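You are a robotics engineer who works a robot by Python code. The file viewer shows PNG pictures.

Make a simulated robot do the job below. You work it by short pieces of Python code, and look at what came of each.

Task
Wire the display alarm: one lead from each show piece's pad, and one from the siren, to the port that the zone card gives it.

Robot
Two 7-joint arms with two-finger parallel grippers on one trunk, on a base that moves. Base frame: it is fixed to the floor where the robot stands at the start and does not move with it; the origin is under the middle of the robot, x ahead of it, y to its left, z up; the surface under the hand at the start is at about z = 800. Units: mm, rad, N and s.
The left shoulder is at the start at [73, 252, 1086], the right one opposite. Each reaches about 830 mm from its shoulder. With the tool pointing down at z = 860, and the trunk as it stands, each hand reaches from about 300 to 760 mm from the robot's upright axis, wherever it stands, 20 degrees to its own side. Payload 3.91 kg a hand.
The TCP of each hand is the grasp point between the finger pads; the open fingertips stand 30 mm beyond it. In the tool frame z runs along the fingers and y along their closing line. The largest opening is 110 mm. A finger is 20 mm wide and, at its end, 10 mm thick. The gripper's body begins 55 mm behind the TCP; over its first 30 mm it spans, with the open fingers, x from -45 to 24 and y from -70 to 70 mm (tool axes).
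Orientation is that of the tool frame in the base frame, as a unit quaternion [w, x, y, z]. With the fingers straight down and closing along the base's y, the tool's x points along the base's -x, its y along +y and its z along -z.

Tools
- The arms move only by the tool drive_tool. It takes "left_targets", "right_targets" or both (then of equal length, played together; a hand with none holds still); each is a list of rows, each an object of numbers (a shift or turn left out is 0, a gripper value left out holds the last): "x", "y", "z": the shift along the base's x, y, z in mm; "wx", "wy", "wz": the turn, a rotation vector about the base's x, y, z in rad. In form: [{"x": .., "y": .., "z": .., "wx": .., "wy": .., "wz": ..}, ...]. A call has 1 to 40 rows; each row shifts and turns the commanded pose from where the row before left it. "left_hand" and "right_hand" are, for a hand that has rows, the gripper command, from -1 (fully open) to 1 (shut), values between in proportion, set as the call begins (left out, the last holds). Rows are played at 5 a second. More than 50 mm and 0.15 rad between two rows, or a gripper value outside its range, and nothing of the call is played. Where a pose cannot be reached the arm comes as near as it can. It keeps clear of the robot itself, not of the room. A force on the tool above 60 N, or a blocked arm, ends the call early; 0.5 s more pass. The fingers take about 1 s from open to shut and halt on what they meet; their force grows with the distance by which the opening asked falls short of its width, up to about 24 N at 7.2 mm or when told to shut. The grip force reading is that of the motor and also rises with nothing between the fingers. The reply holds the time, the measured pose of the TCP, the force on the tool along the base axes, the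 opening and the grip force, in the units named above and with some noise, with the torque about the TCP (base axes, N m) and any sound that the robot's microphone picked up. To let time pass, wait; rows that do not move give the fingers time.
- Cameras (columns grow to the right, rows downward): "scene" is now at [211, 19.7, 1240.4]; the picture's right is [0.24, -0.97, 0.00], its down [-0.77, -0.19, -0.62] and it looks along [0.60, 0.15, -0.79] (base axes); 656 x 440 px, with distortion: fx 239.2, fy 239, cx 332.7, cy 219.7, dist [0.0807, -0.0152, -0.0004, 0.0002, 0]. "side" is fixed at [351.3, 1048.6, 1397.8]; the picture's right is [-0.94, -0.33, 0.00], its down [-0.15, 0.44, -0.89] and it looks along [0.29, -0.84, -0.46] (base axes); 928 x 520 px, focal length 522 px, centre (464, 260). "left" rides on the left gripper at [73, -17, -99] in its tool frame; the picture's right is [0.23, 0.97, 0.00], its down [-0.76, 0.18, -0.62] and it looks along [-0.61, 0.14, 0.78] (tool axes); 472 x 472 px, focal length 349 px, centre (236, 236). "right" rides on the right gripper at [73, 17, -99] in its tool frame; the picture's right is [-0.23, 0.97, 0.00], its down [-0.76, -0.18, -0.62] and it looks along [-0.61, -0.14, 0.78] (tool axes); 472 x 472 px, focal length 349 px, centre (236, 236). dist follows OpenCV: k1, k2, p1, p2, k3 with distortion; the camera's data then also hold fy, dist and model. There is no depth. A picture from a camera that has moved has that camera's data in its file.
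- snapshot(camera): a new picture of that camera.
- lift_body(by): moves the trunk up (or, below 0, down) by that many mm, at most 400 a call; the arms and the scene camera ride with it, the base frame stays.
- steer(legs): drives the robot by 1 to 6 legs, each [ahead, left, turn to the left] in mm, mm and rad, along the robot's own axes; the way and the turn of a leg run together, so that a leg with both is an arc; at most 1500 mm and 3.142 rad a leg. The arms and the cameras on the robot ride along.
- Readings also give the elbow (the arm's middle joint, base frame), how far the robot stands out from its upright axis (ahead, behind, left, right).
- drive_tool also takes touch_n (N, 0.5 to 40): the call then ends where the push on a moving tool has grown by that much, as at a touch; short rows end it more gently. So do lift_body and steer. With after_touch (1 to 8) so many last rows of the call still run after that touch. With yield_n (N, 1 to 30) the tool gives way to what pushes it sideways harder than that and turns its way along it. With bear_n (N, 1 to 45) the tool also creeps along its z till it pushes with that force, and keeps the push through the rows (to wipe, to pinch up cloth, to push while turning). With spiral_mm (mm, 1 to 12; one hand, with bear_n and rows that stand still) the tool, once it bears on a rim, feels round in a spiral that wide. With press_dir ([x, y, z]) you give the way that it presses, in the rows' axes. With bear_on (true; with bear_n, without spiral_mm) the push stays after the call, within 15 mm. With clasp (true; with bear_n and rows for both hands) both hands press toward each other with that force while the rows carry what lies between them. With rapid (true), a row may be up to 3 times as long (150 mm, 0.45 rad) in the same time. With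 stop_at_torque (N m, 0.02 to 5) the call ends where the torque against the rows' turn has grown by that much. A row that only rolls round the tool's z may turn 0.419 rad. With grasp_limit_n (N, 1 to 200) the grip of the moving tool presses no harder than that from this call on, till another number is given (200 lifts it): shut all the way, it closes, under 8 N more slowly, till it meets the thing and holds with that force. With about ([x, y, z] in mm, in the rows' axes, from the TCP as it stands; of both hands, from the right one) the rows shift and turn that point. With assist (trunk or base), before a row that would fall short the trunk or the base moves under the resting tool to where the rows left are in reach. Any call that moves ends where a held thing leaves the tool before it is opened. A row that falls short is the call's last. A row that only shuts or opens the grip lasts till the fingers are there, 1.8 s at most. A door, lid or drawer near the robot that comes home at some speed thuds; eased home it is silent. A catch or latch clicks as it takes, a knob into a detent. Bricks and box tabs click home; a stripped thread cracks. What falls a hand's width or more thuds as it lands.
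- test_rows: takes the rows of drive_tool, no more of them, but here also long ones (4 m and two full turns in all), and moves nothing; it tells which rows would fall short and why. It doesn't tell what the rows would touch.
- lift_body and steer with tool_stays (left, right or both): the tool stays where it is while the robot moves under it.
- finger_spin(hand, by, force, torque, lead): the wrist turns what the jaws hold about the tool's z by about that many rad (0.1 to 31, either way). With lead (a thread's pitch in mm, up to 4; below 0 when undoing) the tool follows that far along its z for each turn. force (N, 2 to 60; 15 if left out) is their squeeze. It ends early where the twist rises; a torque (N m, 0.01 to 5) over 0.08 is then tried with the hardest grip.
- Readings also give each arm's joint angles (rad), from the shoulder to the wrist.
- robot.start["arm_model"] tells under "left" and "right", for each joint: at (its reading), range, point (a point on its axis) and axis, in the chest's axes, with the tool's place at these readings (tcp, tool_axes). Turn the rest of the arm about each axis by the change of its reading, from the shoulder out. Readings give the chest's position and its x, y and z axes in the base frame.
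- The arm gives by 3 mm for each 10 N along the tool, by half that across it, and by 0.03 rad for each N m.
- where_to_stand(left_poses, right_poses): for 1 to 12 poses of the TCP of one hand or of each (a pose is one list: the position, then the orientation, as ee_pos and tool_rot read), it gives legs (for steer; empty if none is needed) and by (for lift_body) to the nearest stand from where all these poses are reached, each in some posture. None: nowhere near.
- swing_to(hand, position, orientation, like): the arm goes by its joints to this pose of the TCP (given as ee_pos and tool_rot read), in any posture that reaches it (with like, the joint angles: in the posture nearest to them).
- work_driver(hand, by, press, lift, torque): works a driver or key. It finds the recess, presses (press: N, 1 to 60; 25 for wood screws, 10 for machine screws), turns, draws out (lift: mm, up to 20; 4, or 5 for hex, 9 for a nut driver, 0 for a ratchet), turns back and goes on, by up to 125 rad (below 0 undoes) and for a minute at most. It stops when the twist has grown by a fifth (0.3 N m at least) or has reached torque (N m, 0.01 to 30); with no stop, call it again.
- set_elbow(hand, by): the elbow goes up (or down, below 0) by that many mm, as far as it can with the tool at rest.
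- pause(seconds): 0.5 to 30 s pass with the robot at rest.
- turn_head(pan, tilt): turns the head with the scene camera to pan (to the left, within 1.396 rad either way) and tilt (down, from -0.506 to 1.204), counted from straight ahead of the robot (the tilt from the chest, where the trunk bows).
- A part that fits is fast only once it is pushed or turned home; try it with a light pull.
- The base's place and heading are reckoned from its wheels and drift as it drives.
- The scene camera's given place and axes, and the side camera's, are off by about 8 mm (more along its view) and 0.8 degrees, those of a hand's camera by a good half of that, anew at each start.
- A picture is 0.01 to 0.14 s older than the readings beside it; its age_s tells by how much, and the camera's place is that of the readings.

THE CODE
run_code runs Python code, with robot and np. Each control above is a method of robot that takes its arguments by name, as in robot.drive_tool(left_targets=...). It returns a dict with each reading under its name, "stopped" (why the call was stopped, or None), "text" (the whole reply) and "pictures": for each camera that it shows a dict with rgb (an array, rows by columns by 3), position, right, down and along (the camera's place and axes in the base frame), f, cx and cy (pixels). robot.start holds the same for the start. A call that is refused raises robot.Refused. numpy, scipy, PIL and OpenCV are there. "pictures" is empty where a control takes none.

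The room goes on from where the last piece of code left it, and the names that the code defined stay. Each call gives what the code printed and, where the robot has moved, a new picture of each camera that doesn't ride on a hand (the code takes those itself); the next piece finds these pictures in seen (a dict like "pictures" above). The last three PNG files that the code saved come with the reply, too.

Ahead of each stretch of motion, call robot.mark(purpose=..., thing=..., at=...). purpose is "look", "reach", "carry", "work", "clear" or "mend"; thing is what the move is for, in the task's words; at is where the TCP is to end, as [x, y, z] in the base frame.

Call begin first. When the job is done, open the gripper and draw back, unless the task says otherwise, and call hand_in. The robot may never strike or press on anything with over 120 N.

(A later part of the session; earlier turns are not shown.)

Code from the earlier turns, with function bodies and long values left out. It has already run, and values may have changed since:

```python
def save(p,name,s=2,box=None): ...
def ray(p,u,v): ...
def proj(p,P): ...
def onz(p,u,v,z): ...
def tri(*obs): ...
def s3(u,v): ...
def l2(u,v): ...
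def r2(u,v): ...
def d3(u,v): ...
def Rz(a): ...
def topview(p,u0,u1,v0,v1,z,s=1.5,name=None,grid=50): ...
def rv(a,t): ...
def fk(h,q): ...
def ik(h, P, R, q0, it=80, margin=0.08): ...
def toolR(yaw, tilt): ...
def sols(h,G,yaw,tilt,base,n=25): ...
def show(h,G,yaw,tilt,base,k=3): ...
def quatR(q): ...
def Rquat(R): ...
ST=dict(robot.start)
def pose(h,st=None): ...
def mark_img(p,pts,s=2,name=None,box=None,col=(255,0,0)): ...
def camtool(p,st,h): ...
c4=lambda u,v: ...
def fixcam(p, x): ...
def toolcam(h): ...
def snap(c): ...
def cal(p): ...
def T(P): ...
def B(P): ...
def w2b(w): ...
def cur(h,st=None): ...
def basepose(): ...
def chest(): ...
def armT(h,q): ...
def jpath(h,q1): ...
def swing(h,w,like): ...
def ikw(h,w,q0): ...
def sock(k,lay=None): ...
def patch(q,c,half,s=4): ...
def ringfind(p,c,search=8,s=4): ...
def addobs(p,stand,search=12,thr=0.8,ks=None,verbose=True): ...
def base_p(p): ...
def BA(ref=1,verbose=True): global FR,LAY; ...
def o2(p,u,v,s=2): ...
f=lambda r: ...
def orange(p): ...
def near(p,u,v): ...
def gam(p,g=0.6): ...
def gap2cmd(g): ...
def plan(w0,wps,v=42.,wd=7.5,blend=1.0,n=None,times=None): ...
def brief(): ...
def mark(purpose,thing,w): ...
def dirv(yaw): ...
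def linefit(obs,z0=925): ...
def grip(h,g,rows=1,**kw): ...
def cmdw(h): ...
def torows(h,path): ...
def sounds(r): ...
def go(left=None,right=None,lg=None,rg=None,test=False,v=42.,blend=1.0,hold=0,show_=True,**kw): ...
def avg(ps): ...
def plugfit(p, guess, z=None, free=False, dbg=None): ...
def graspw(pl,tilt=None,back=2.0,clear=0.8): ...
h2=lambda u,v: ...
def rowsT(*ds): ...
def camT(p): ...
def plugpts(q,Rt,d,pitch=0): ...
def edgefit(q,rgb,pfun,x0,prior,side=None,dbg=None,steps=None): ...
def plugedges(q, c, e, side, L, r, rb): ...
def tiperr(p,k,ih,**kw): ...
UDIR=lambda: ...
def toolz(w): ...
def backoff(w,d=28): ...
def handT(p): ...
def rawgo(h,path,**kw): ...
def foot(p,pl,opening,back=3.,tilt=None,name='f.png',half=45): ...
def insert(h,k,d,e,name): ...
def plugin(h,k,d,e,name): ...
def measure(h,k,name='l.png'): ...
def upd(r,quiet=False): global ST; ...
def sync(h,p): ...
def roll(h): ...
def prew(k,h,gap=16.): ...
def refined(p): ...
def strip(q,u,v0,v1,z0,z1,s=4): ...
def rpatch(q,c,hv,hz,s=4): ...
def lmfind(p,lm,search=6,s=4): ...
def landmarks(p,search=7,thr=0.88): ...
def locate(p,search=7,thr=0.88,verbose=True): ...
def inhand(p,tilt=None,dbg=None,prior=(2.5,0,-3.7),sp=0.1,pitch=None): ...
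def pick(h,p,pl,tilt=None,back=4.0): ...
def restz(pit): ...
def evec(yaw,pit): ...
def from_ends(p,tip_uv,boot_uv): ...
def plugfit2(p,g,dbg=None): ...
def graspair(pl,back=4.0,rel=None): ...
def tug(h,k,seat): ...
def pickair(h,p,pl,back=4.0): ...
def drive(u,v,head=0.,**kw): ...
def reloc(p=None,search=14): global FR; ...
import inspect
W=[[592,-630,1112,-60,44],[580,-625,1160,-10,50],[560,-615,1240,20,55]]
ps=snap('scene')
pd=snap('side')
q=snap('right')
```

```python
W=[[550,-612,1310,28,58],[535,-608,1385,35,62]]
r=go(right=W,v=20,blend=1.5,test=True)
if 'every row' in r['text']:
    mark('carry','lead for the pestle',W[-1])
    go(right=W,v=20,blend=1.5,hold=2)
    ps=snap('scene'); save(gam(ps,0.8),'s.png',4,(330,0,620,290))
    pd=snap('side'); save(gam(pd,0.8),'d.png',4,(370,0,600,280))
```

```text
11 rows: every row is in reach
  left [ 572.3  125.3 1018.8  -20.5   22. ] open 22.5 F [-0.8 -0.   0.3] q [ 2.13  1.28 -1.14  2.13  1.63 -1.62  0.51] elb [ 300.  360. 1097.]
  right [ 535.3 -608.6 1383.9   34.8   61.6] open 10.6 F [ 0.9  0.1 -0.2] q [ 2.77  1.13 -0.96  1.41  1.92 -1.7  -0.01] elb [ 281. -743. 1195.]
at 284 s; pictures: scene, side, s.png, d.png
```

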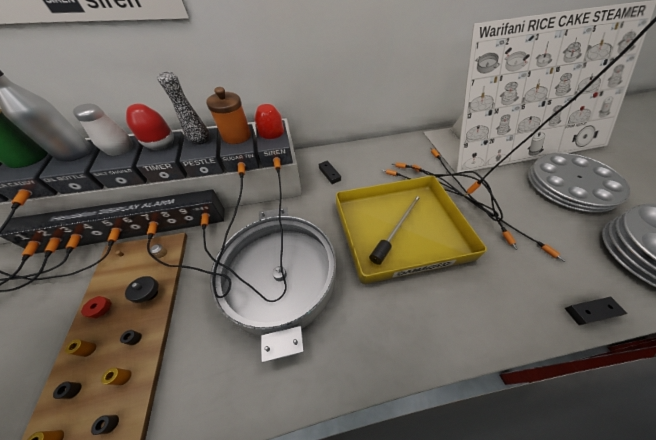

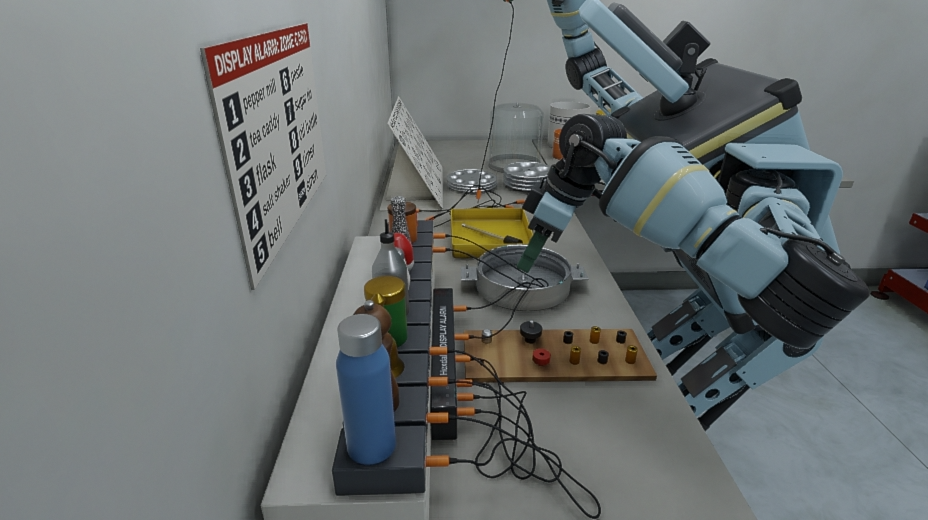

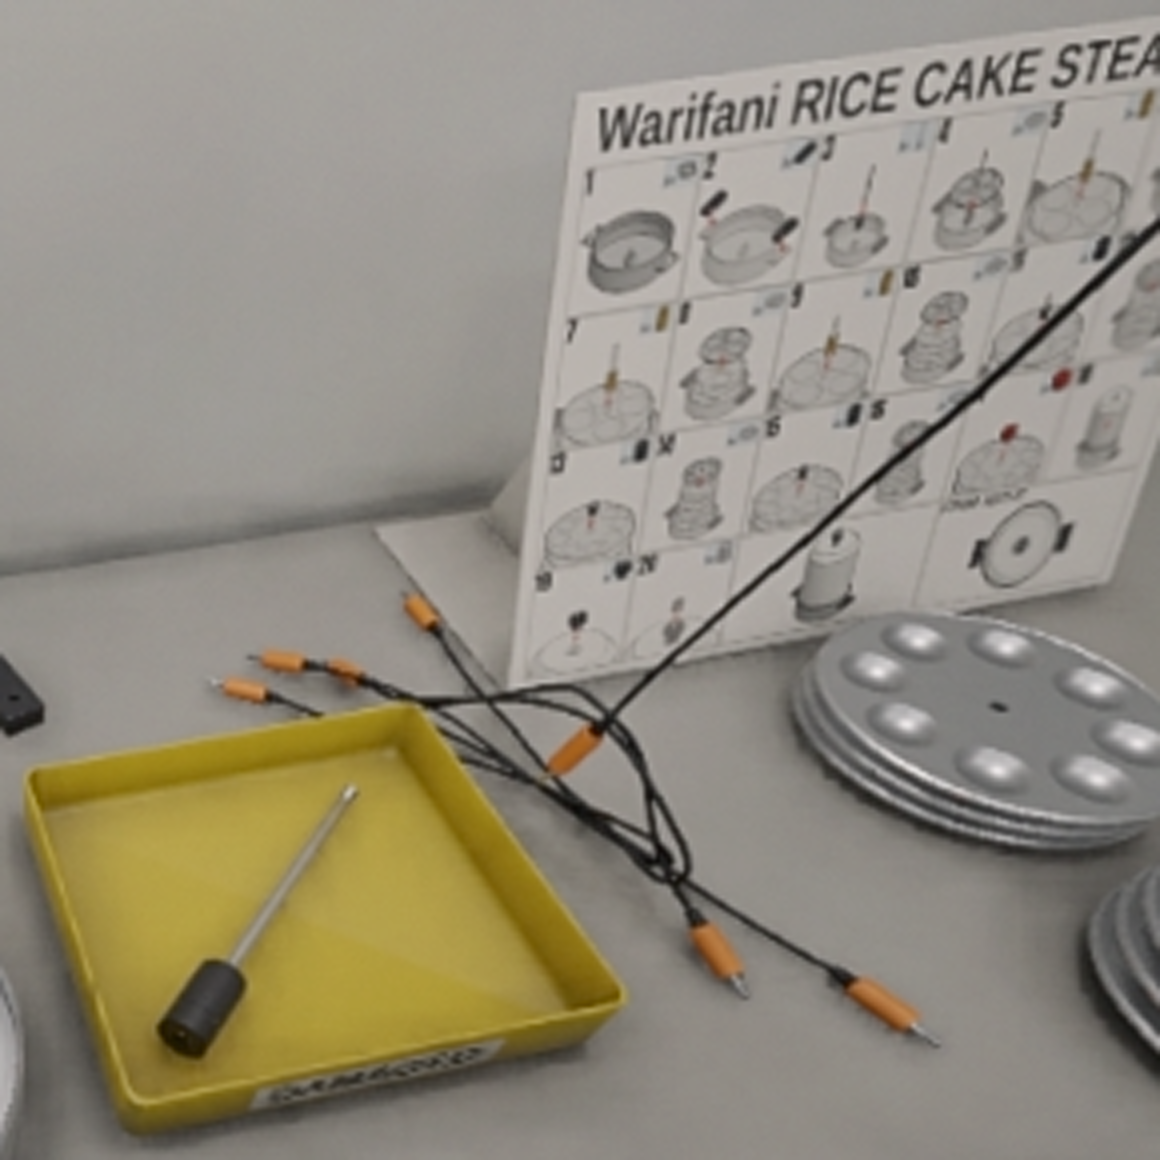

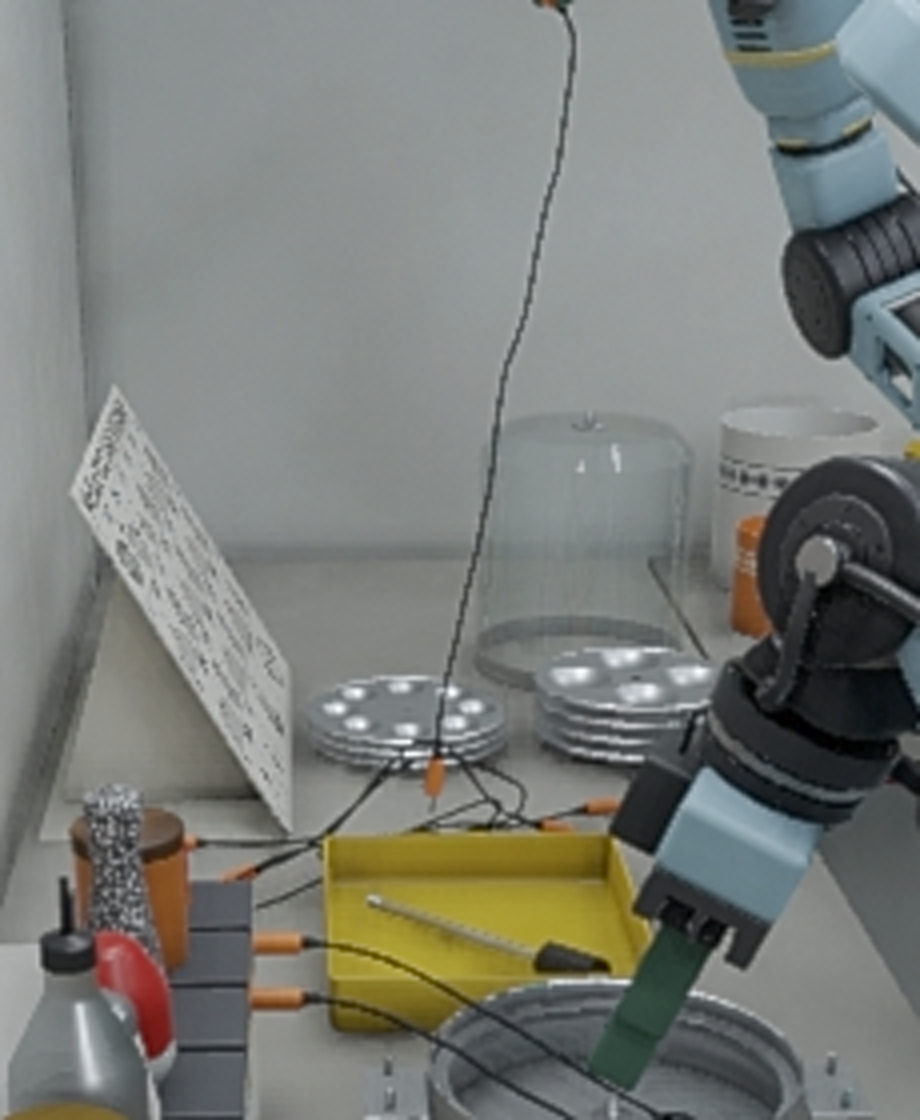

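```python
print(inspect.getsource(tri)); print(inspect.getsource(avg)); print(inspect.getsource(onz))
ps=avg('scene',8); pd=avg('side',8)
save(gam(ps,0.8),'s.png',10,(430,150,530,240))
save(gam(pd,0.8),'d.png',10,(430,160,530,230))
```

```text
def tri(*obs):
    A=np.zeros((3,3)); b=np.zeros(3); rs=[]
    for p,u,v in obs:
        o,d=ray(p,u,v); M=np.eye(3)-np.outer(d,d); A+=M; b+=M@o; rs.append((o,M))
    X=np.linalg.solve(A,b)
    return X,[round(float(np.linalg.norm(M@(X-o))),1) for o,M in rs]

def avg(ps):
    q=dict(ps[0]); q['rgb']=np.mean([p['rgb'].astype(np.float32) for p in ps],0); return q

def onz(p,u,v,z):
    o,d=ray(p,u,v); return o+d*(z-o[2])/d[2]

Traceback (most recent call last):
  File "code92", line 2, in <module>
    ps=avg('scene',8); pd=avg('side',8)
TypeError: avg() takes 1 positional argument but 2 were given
at 284 s; pictures: none, as the robot has not moved
```

```python
ps=avg([snap('scene') for _ in range(6)]); pd=avg([snap('side') for _ in range(6)])
save(gam(ps,0.8),'s.png',10,(430,150,530,240))
save(gam(pd,0.8),'d.png',10,(430,160,530,230))
print(ST['t'])
```

```text
283.4
at 284 s; pictures: s.png, d.png
```

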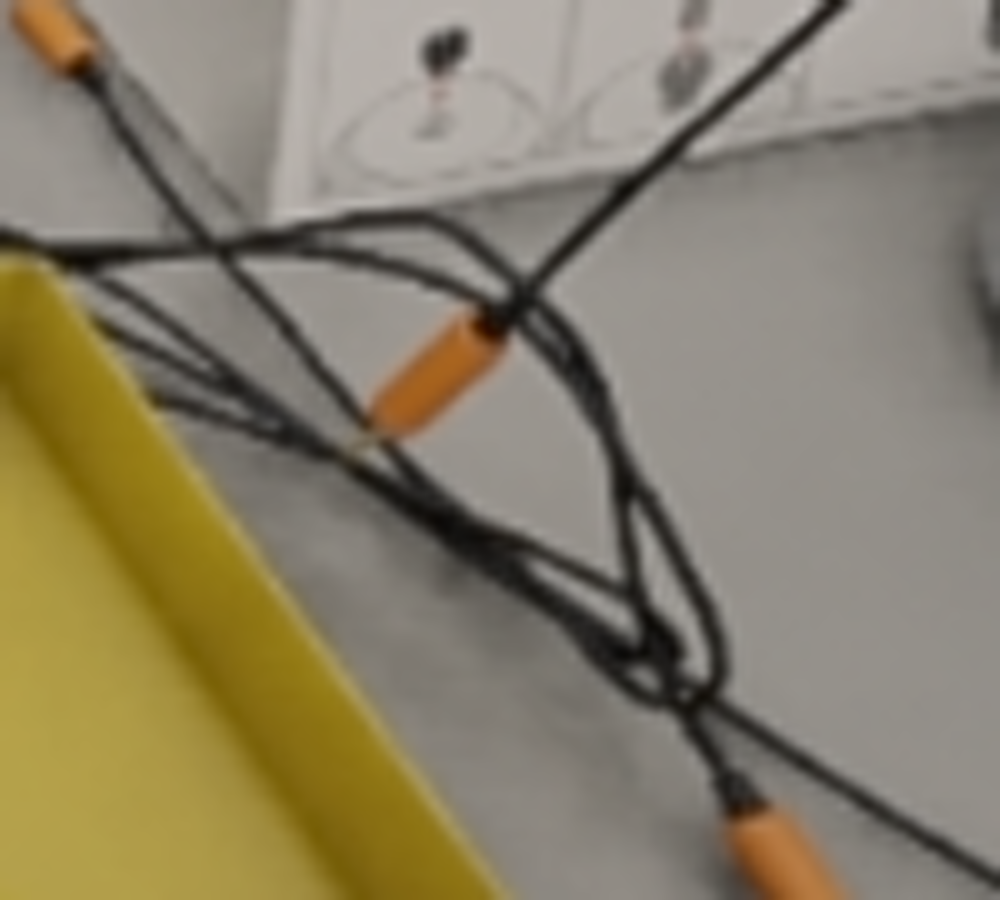

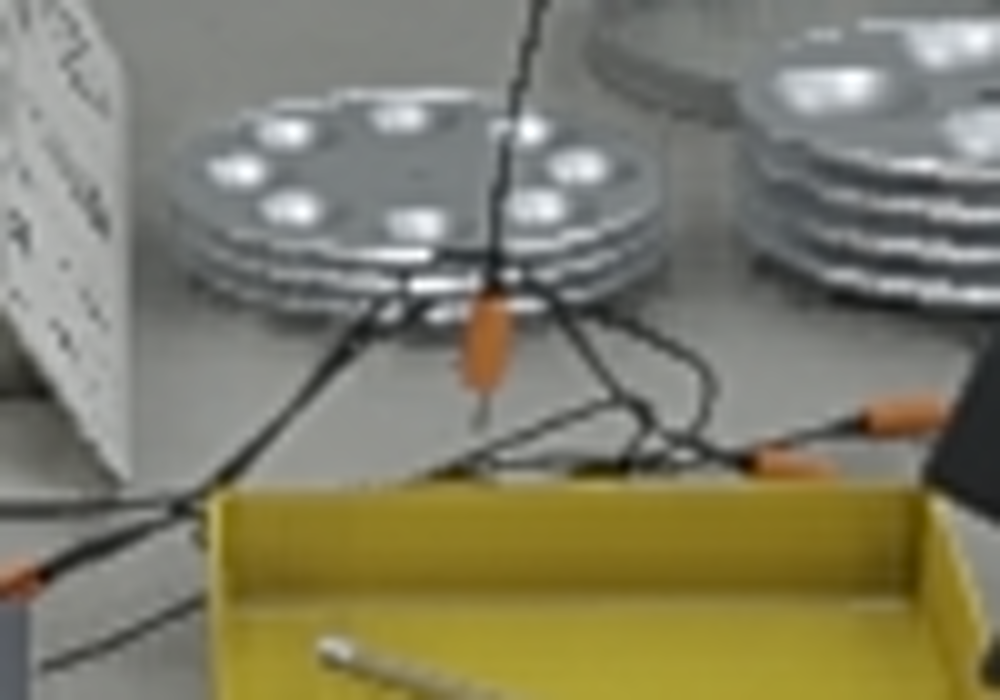

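```python
cs,cd=cal(ps),cal(pd)
for nm,a,b in (('tip',(464.0,195.0),(477.3,202.3)),('boot',(480,181),(478.7,188.5)),('arch',(473,171),(474,185)),('a1',(507.5,236.5),(508,206)),('U',(502,216),(501,199))):
    X,e=tri((cs,*a),(cd,*b)); print(nm,T(X),e)
print(cur('right'))
```

```text
tip [ 617.8 -593.9  831.2] [3.3, 3.3]
boot [ 614.6 -608.3  870.5] [1.4, 1.4]
arch [ 629.7 -593.2  887.4] [0.8, 0.8]
a1 [ 517.9 -648.2  795.6] [5.0, 5.0]
U [ 545.4 -634.6  827.8] [0.1, 0.1]
[ 535.3 -608.6 1383.9   34.8   61.6]
at 284 s; pictures: none, as the robot has not moved
```

```python
W=[[500,-590,1405,40,62],[465,-545,1415,45,62]]
r=go(right=W,v=20,blend=1.5,test=True)
if 'every row' in r['text']:
    mark('carry','lead for the pestle',W[-1])
    go(right=W,v=20,blend=1.5,hold=2)
    ps=snap('scene'); save(gam(ps,0.8),'s.png',4,(330,60,620,320))
    pd=snap('side'); save(gam(pd,0.8),'d.png',4,(370,0,600,280))
```

```text
9 rows: every row is in reach
  left [ 572.3  125.3 1018.8  -20.5   22. ] open 22.5 F [ 0.3  1.3 -0.3] q [ 2.13  1.28 -1.14  2.13  1.63 -1.62  0.51] elb [ 300.  360. 1097.]
  right [ 464.1 -545.8 1412.4   44.8   61.7] open 10.6 F [-0.1  0.4  0.1] q [ 2.8   1.06 -0.82  1.48  2.05 -1.79  0.13] elb [ 291. -735. 1211.]
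at 286 s; pictures: scene, side, s.png, d.png
```

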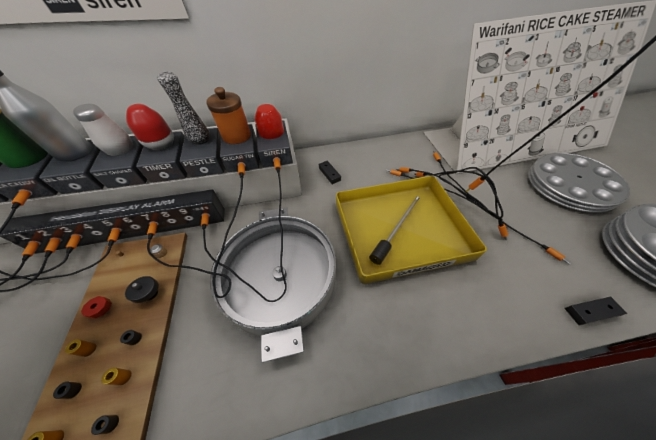

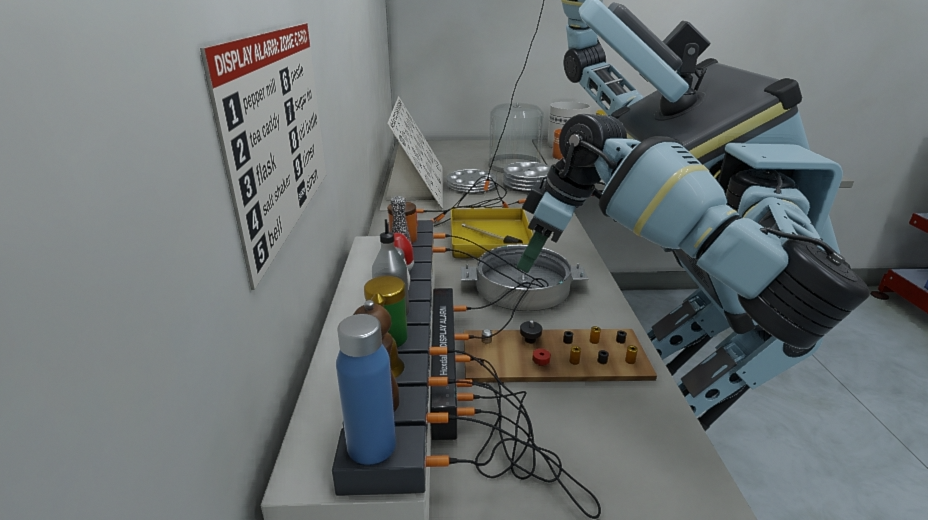

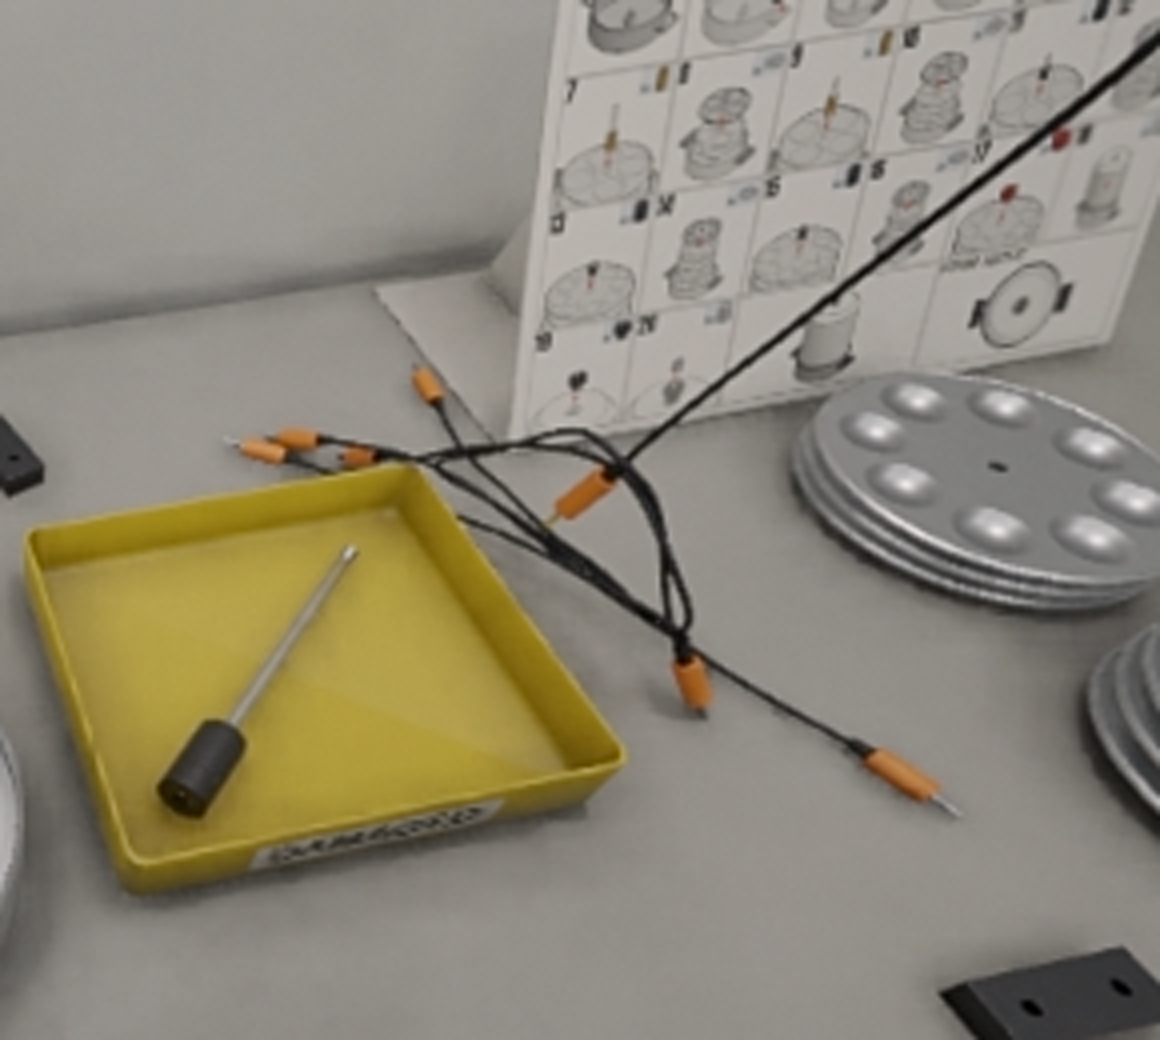

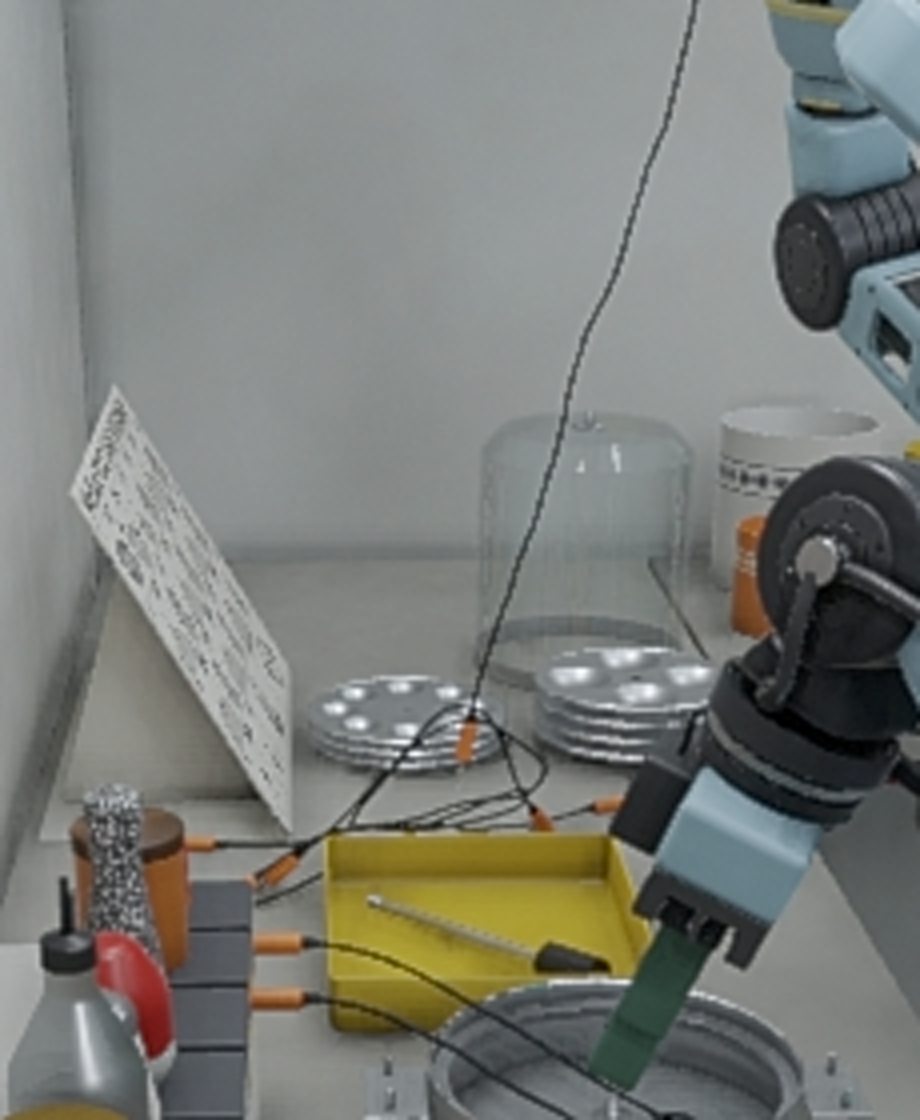

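```python
ps=avg([snap('scene') for _ in range(8)]); pd=avg([snap('side') for _ in range(8)])
save(gam(ps,0.7),'s.png',12,(440,150,520,225))
save(gam(pd,0.7),'d.png',12,(440,160,530,225))
cs,cd=cal(ps),cal(pd)
X,e=tri((cs,483.3,177.3),(cd,487.3,178.8)); print(T(X),e)
```

```text
[ 591.6 -580.2  908.9] [2.2, 2.2]
at 286 s; pictures: s.png, d.png
```

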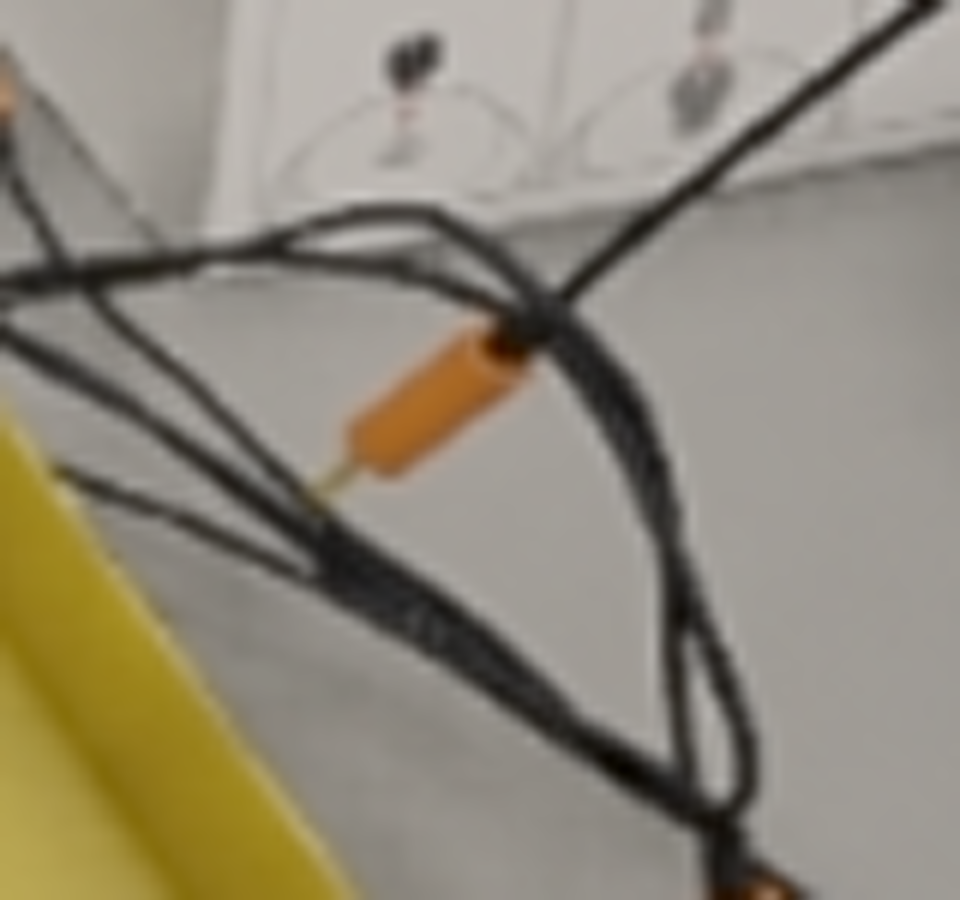

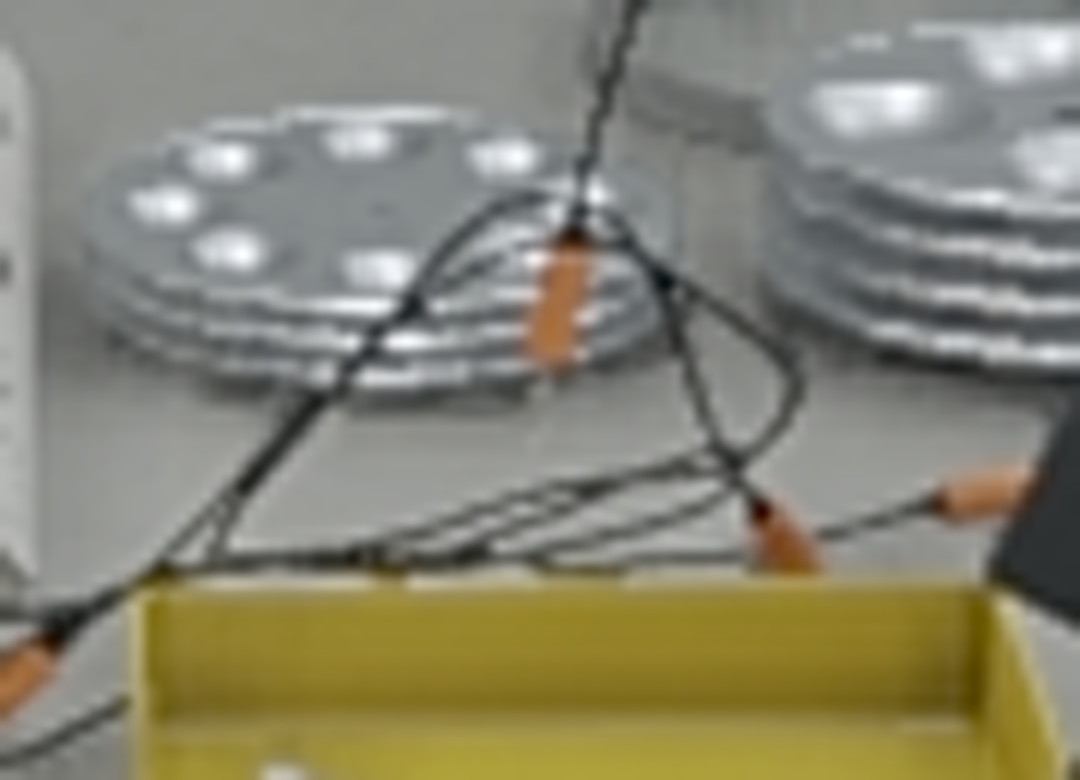

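```python
W=[[525,-670,1408,42,62],[570,-765,1360,38,60],[585,-795,1290,35,58]]
r=go(right=W,v=30,blend=1.5,test=True)
if 'every row' in r['text']:
    mark('mend','lead for the pestle',W[-1])
    go(right=W,v=30,blend=1.5,hold=1)
    ps=snap('scene'); save(gam(ps,0.8),'s.png',4,(330,60,620,320))
    pd=snap('side'); save(gam(pd,0.8),'d.png',4,(370,0,600,280))
```

```text
15 rows: every row is in reach
  left [ 572.2  125.5 1018.8  -20.5   22. ] open 22.5 F [-0.7  0.8  0.1] q [ 2.13  1.29 -1.14  2.13  1.62 -1.61  0.51] elb [ 300.  359. 1098.]
  right [ 585.5 -794.6 1286.9   35.3   57.9] open 10.6 F [ 0.2  0.6 -0.2] q [ 2.6   1.15 -0.89  0.82  1.75 -1.86 -0.68] elb [ 289. -747. 1175.]
at 290 s; pictures: scene, side, s.png, d.png
```

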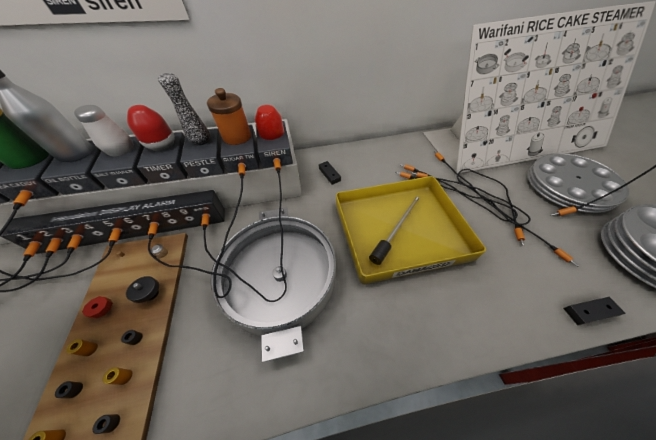

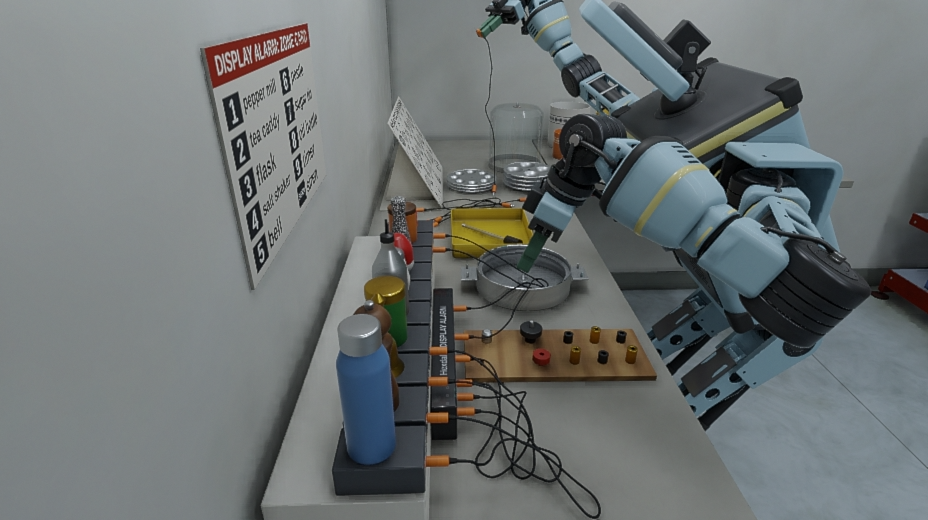

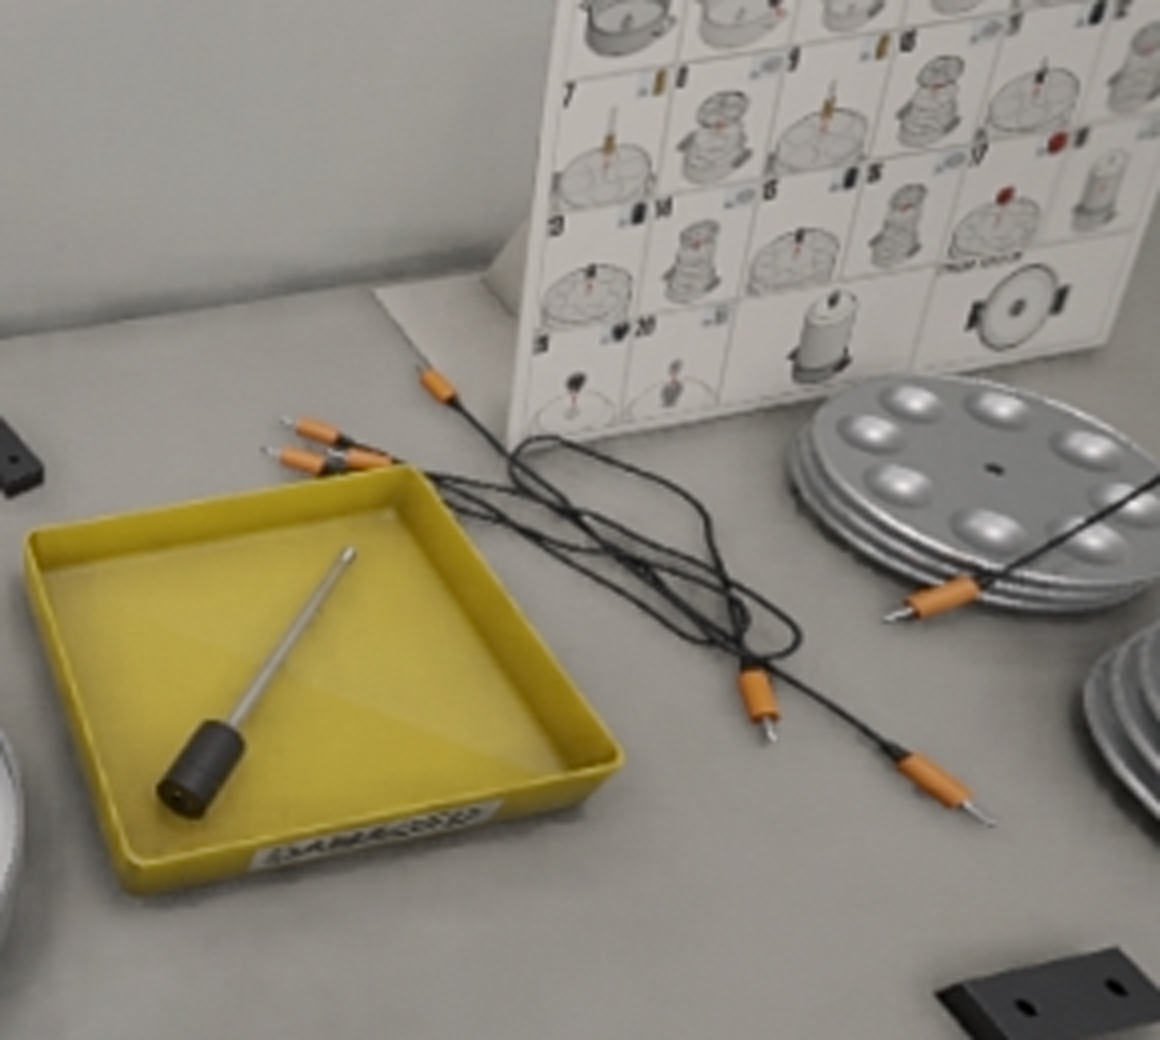

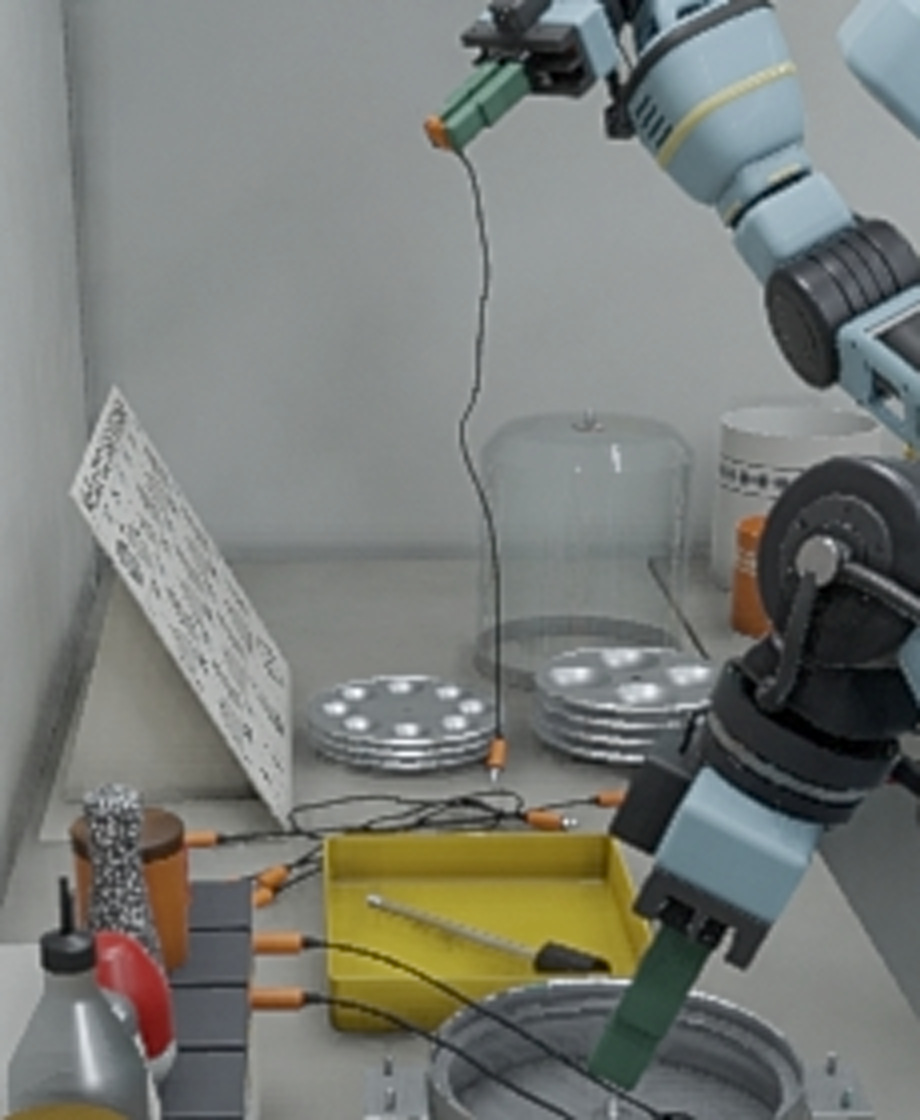

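```python
W=[[575,-775,1370,38,60],[545,-710,1402,42,61],[508,-620,1402,45,60]]
r=go(right=W,v=30,blend=1.5,test=True)
if 'every row' in r['text']:
    mark('carry','lead for the pestle',[432,-420,1402,45,60])
    go(right=W,v=30,blend=1.5)
    drive(20,0); reloc(); brief()
    ps=snap('scene'); save(gam(ps,0.8),'s.png',2)
```

```text
12 rows: every row is in reach
  left [ 572.5  125.4 1018.9  -20.5   22. ] open 22.5 F [ 0.1  0.1 -0.9] q [ 2.14  1.28 -1.14  2.13  1.63 -1.62  0.51] elb [ 300.  359. 1096.]
  right [ 509.2 -618.  1400.9   44.6   59.9] open 10.6 F [0.4 0.1 0.5] q [ 2.76  1.04 -0.81  1.22  1.95 -1.9  -0.13] elb [ 299. -733. 1210.]
base [18.4 -4.5 -1.4] t 296.2
reloc 8 [ 0.8 -1.  -1.8 -0.1] rms 0.03 base [18.  -3.2 -1.3]
  left [ 494.6  321.9 1020.1  -20.8   22. ] open 22.5 F [ 0.1 -0.3  0. ] q [ 2.14  1.28 -1.14  2.13  1.63 -1.62  0.51] elb [ 225.  557. 1099.]
  right [ 427.1 -422.7 1399.8   44.5   60. ] open 10.6 F [ 0.   0.  -0.6] q [ 2.76  1.04 -0.81  1.22  1.95 -1.9  -0.14] elb [ 217. -539. 1209.]
at 297 s; pictures: scene, side, s.png
```

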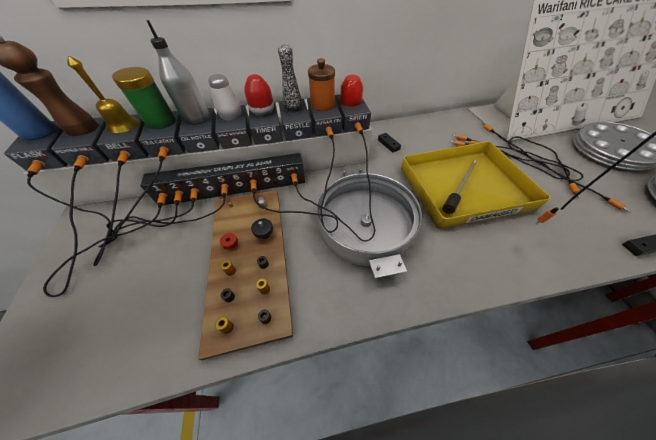

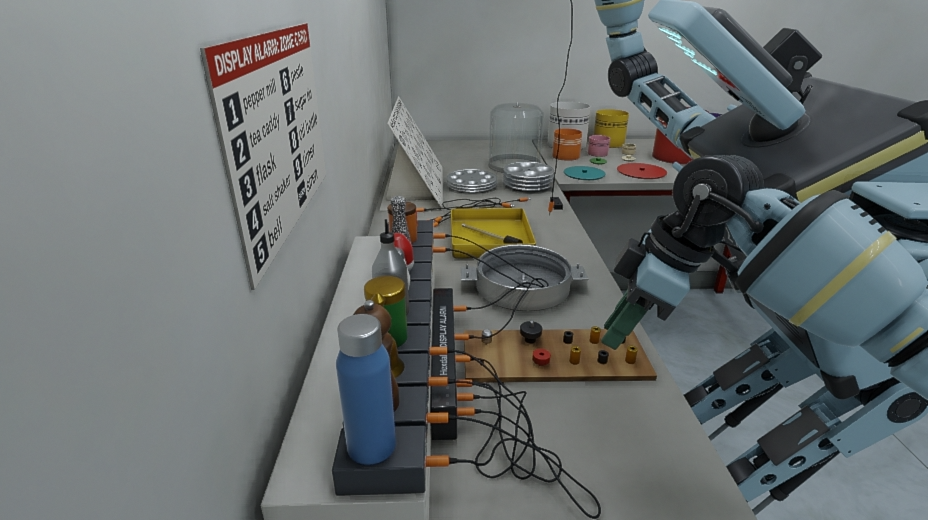

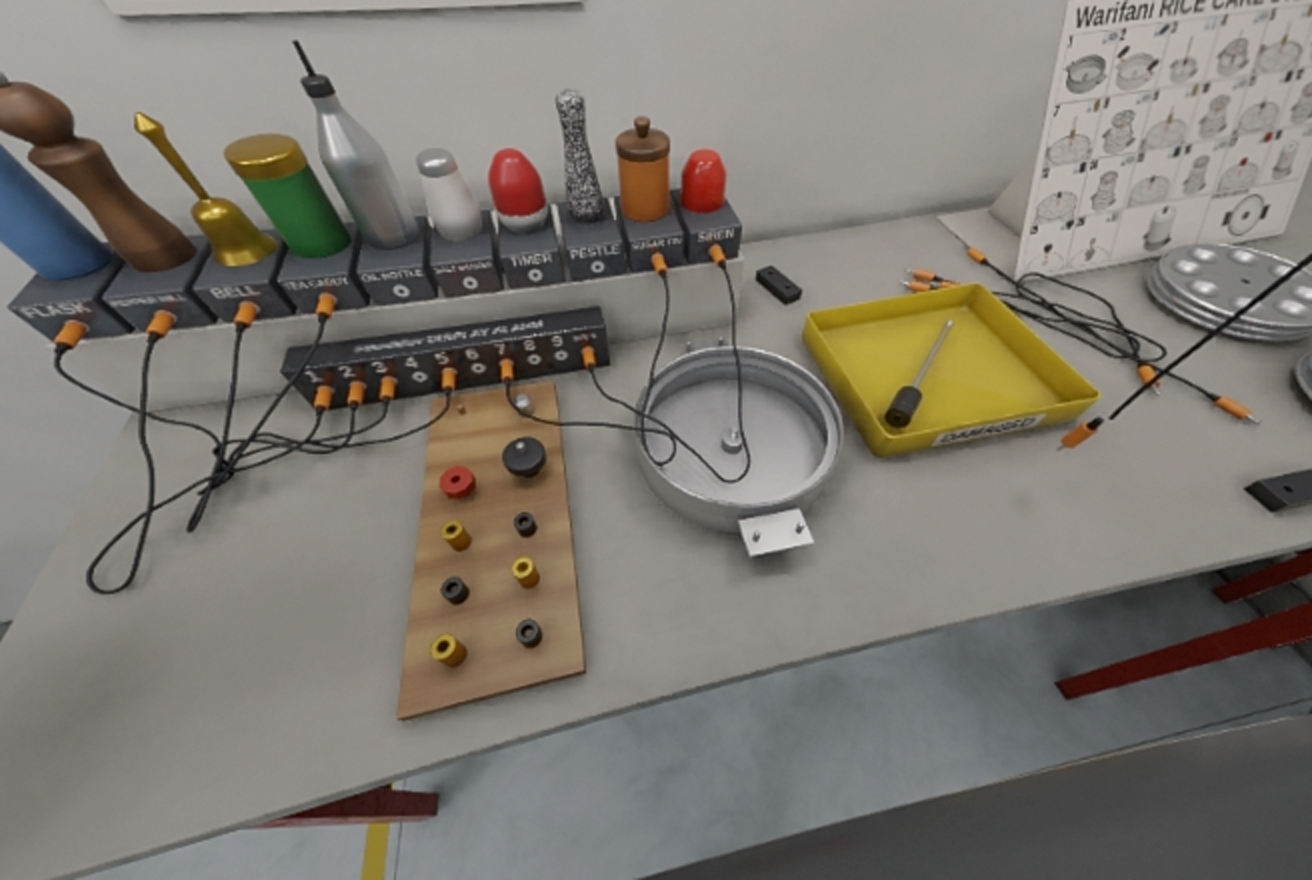

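```python
save(gam(ps,0.8),'s0.png',10,(515,185,595,240))
ps1=snap('scene'); save(gam(ps1,0.8),'s.png',10,(515,185,595,240))
pd=snap('side'); save(gam(pd,0.8),'d.png',10,(525,165,585,225))
print(ST['t'])
```

```text
296.2
at 301 s; pictures: s0.png, s.png, d.png
```

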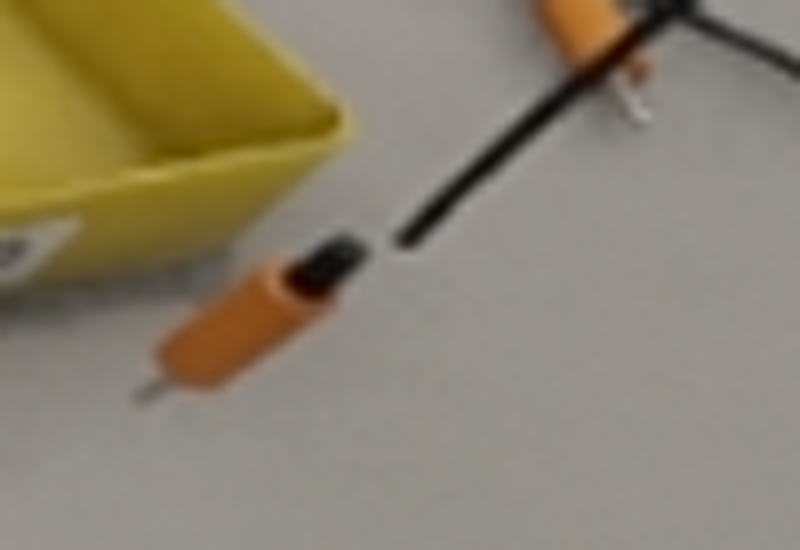

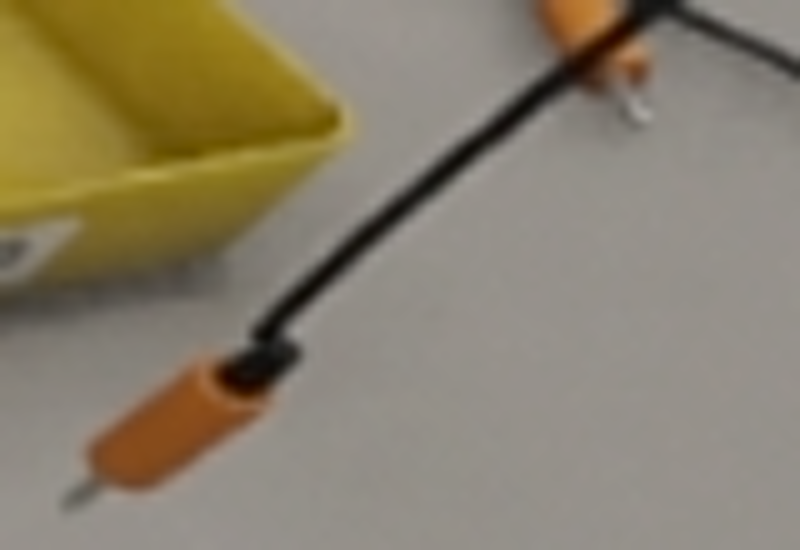

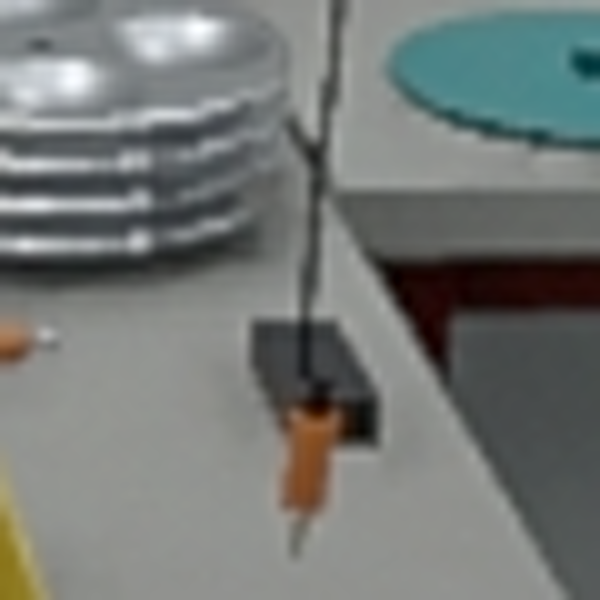

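```python
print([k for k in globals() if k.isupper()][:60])
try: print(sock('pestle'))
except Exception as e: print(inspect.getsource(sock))
pw=prew('pestle','right'); print(pw)
W1=[[433,-375,1350,48,58],[440,-275,1305,52,55],[480,-190,1240,50,46],[570,-120,1140,22,32],[645,-70,1000,5,24],pw+[-12,0,25,0,0],pw]
r=go(right=W1,v=28,blend=1.5,test=True)
```

```text
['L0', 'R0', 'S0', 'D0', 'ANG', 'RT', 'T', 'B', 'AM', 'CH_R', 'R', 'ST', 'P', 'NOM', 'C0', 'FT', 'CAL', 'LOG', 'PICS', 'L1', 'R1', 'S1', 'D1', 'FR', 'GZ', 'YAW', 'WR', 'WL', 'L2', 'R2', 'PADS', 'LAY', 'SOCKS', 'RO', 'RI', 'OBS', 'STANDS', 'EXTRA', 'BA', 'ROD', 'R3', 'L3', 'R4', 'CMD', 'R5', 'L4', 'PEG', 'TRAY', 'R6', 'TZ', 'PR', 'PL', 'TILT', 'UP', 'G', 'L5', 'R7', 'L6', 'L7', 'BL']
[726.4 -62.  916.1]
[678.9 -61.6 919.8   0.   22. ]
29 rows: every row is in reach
at 304 s; pictures: scene, side
```

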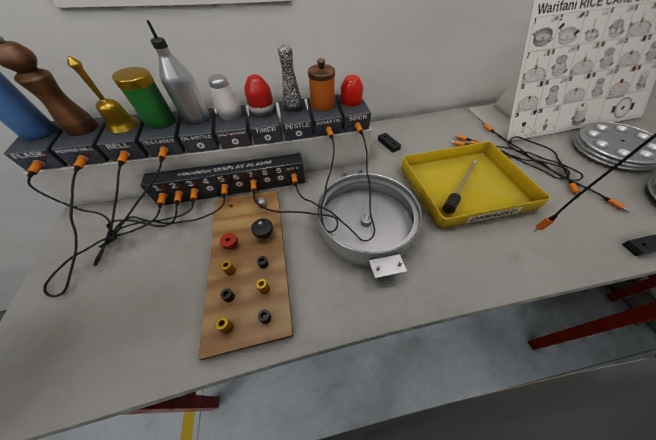

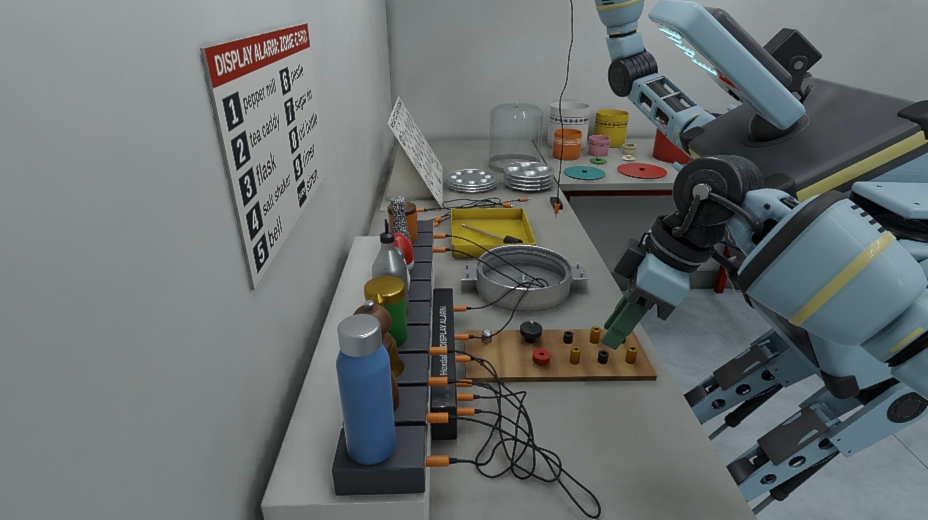

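```python
mark('carry','lead for the pestle',pw)
go(right=W1,v=26,blend=1.5,hold=1)
d,e=measure('right','pestle')
print(d,e)
```

```text
left [ 494.6  321.8 1020.2  -20.8   22. ] open 22.5 F [ 0.5 -0.1 -0.6] q [ 2.13  1.29 -1.14  2.13  1.62 -1.61  0.51] elb [ 224.  556. 1100.]
  right [678.3 -59.9 919.9  -0.1  22.2] open 10.6 F [ 0.3 -0.8 -0.7] q [ 2.15  0.23 -1.54  1.28  1.27 -1.42  1.05] elb [ 416. -310. 1101.]
  in hand [ 4.86 -0.29 -3.67] pitch 1.7 tip [31.45 -0.29 -2.9 ] rms 0.18
  locate: [8, 9, 'timer', ('d', 8), ('d', 9), ('d', 10), ('time', 15), ('time', -15), ('suga', -15), ('sire', 15)] shift [-0.4  1.4 -0.7] turn [0.1 0.1 0.1] rms 0.25
  socket - tip [16.81 -1.3  -2.19] plug yaw, pitch [-0.1  1.6]
[16.8 -1.3 -2.2] [ 1. -0.  0.]
at 311 s; pictures: scene, side, l.png
```

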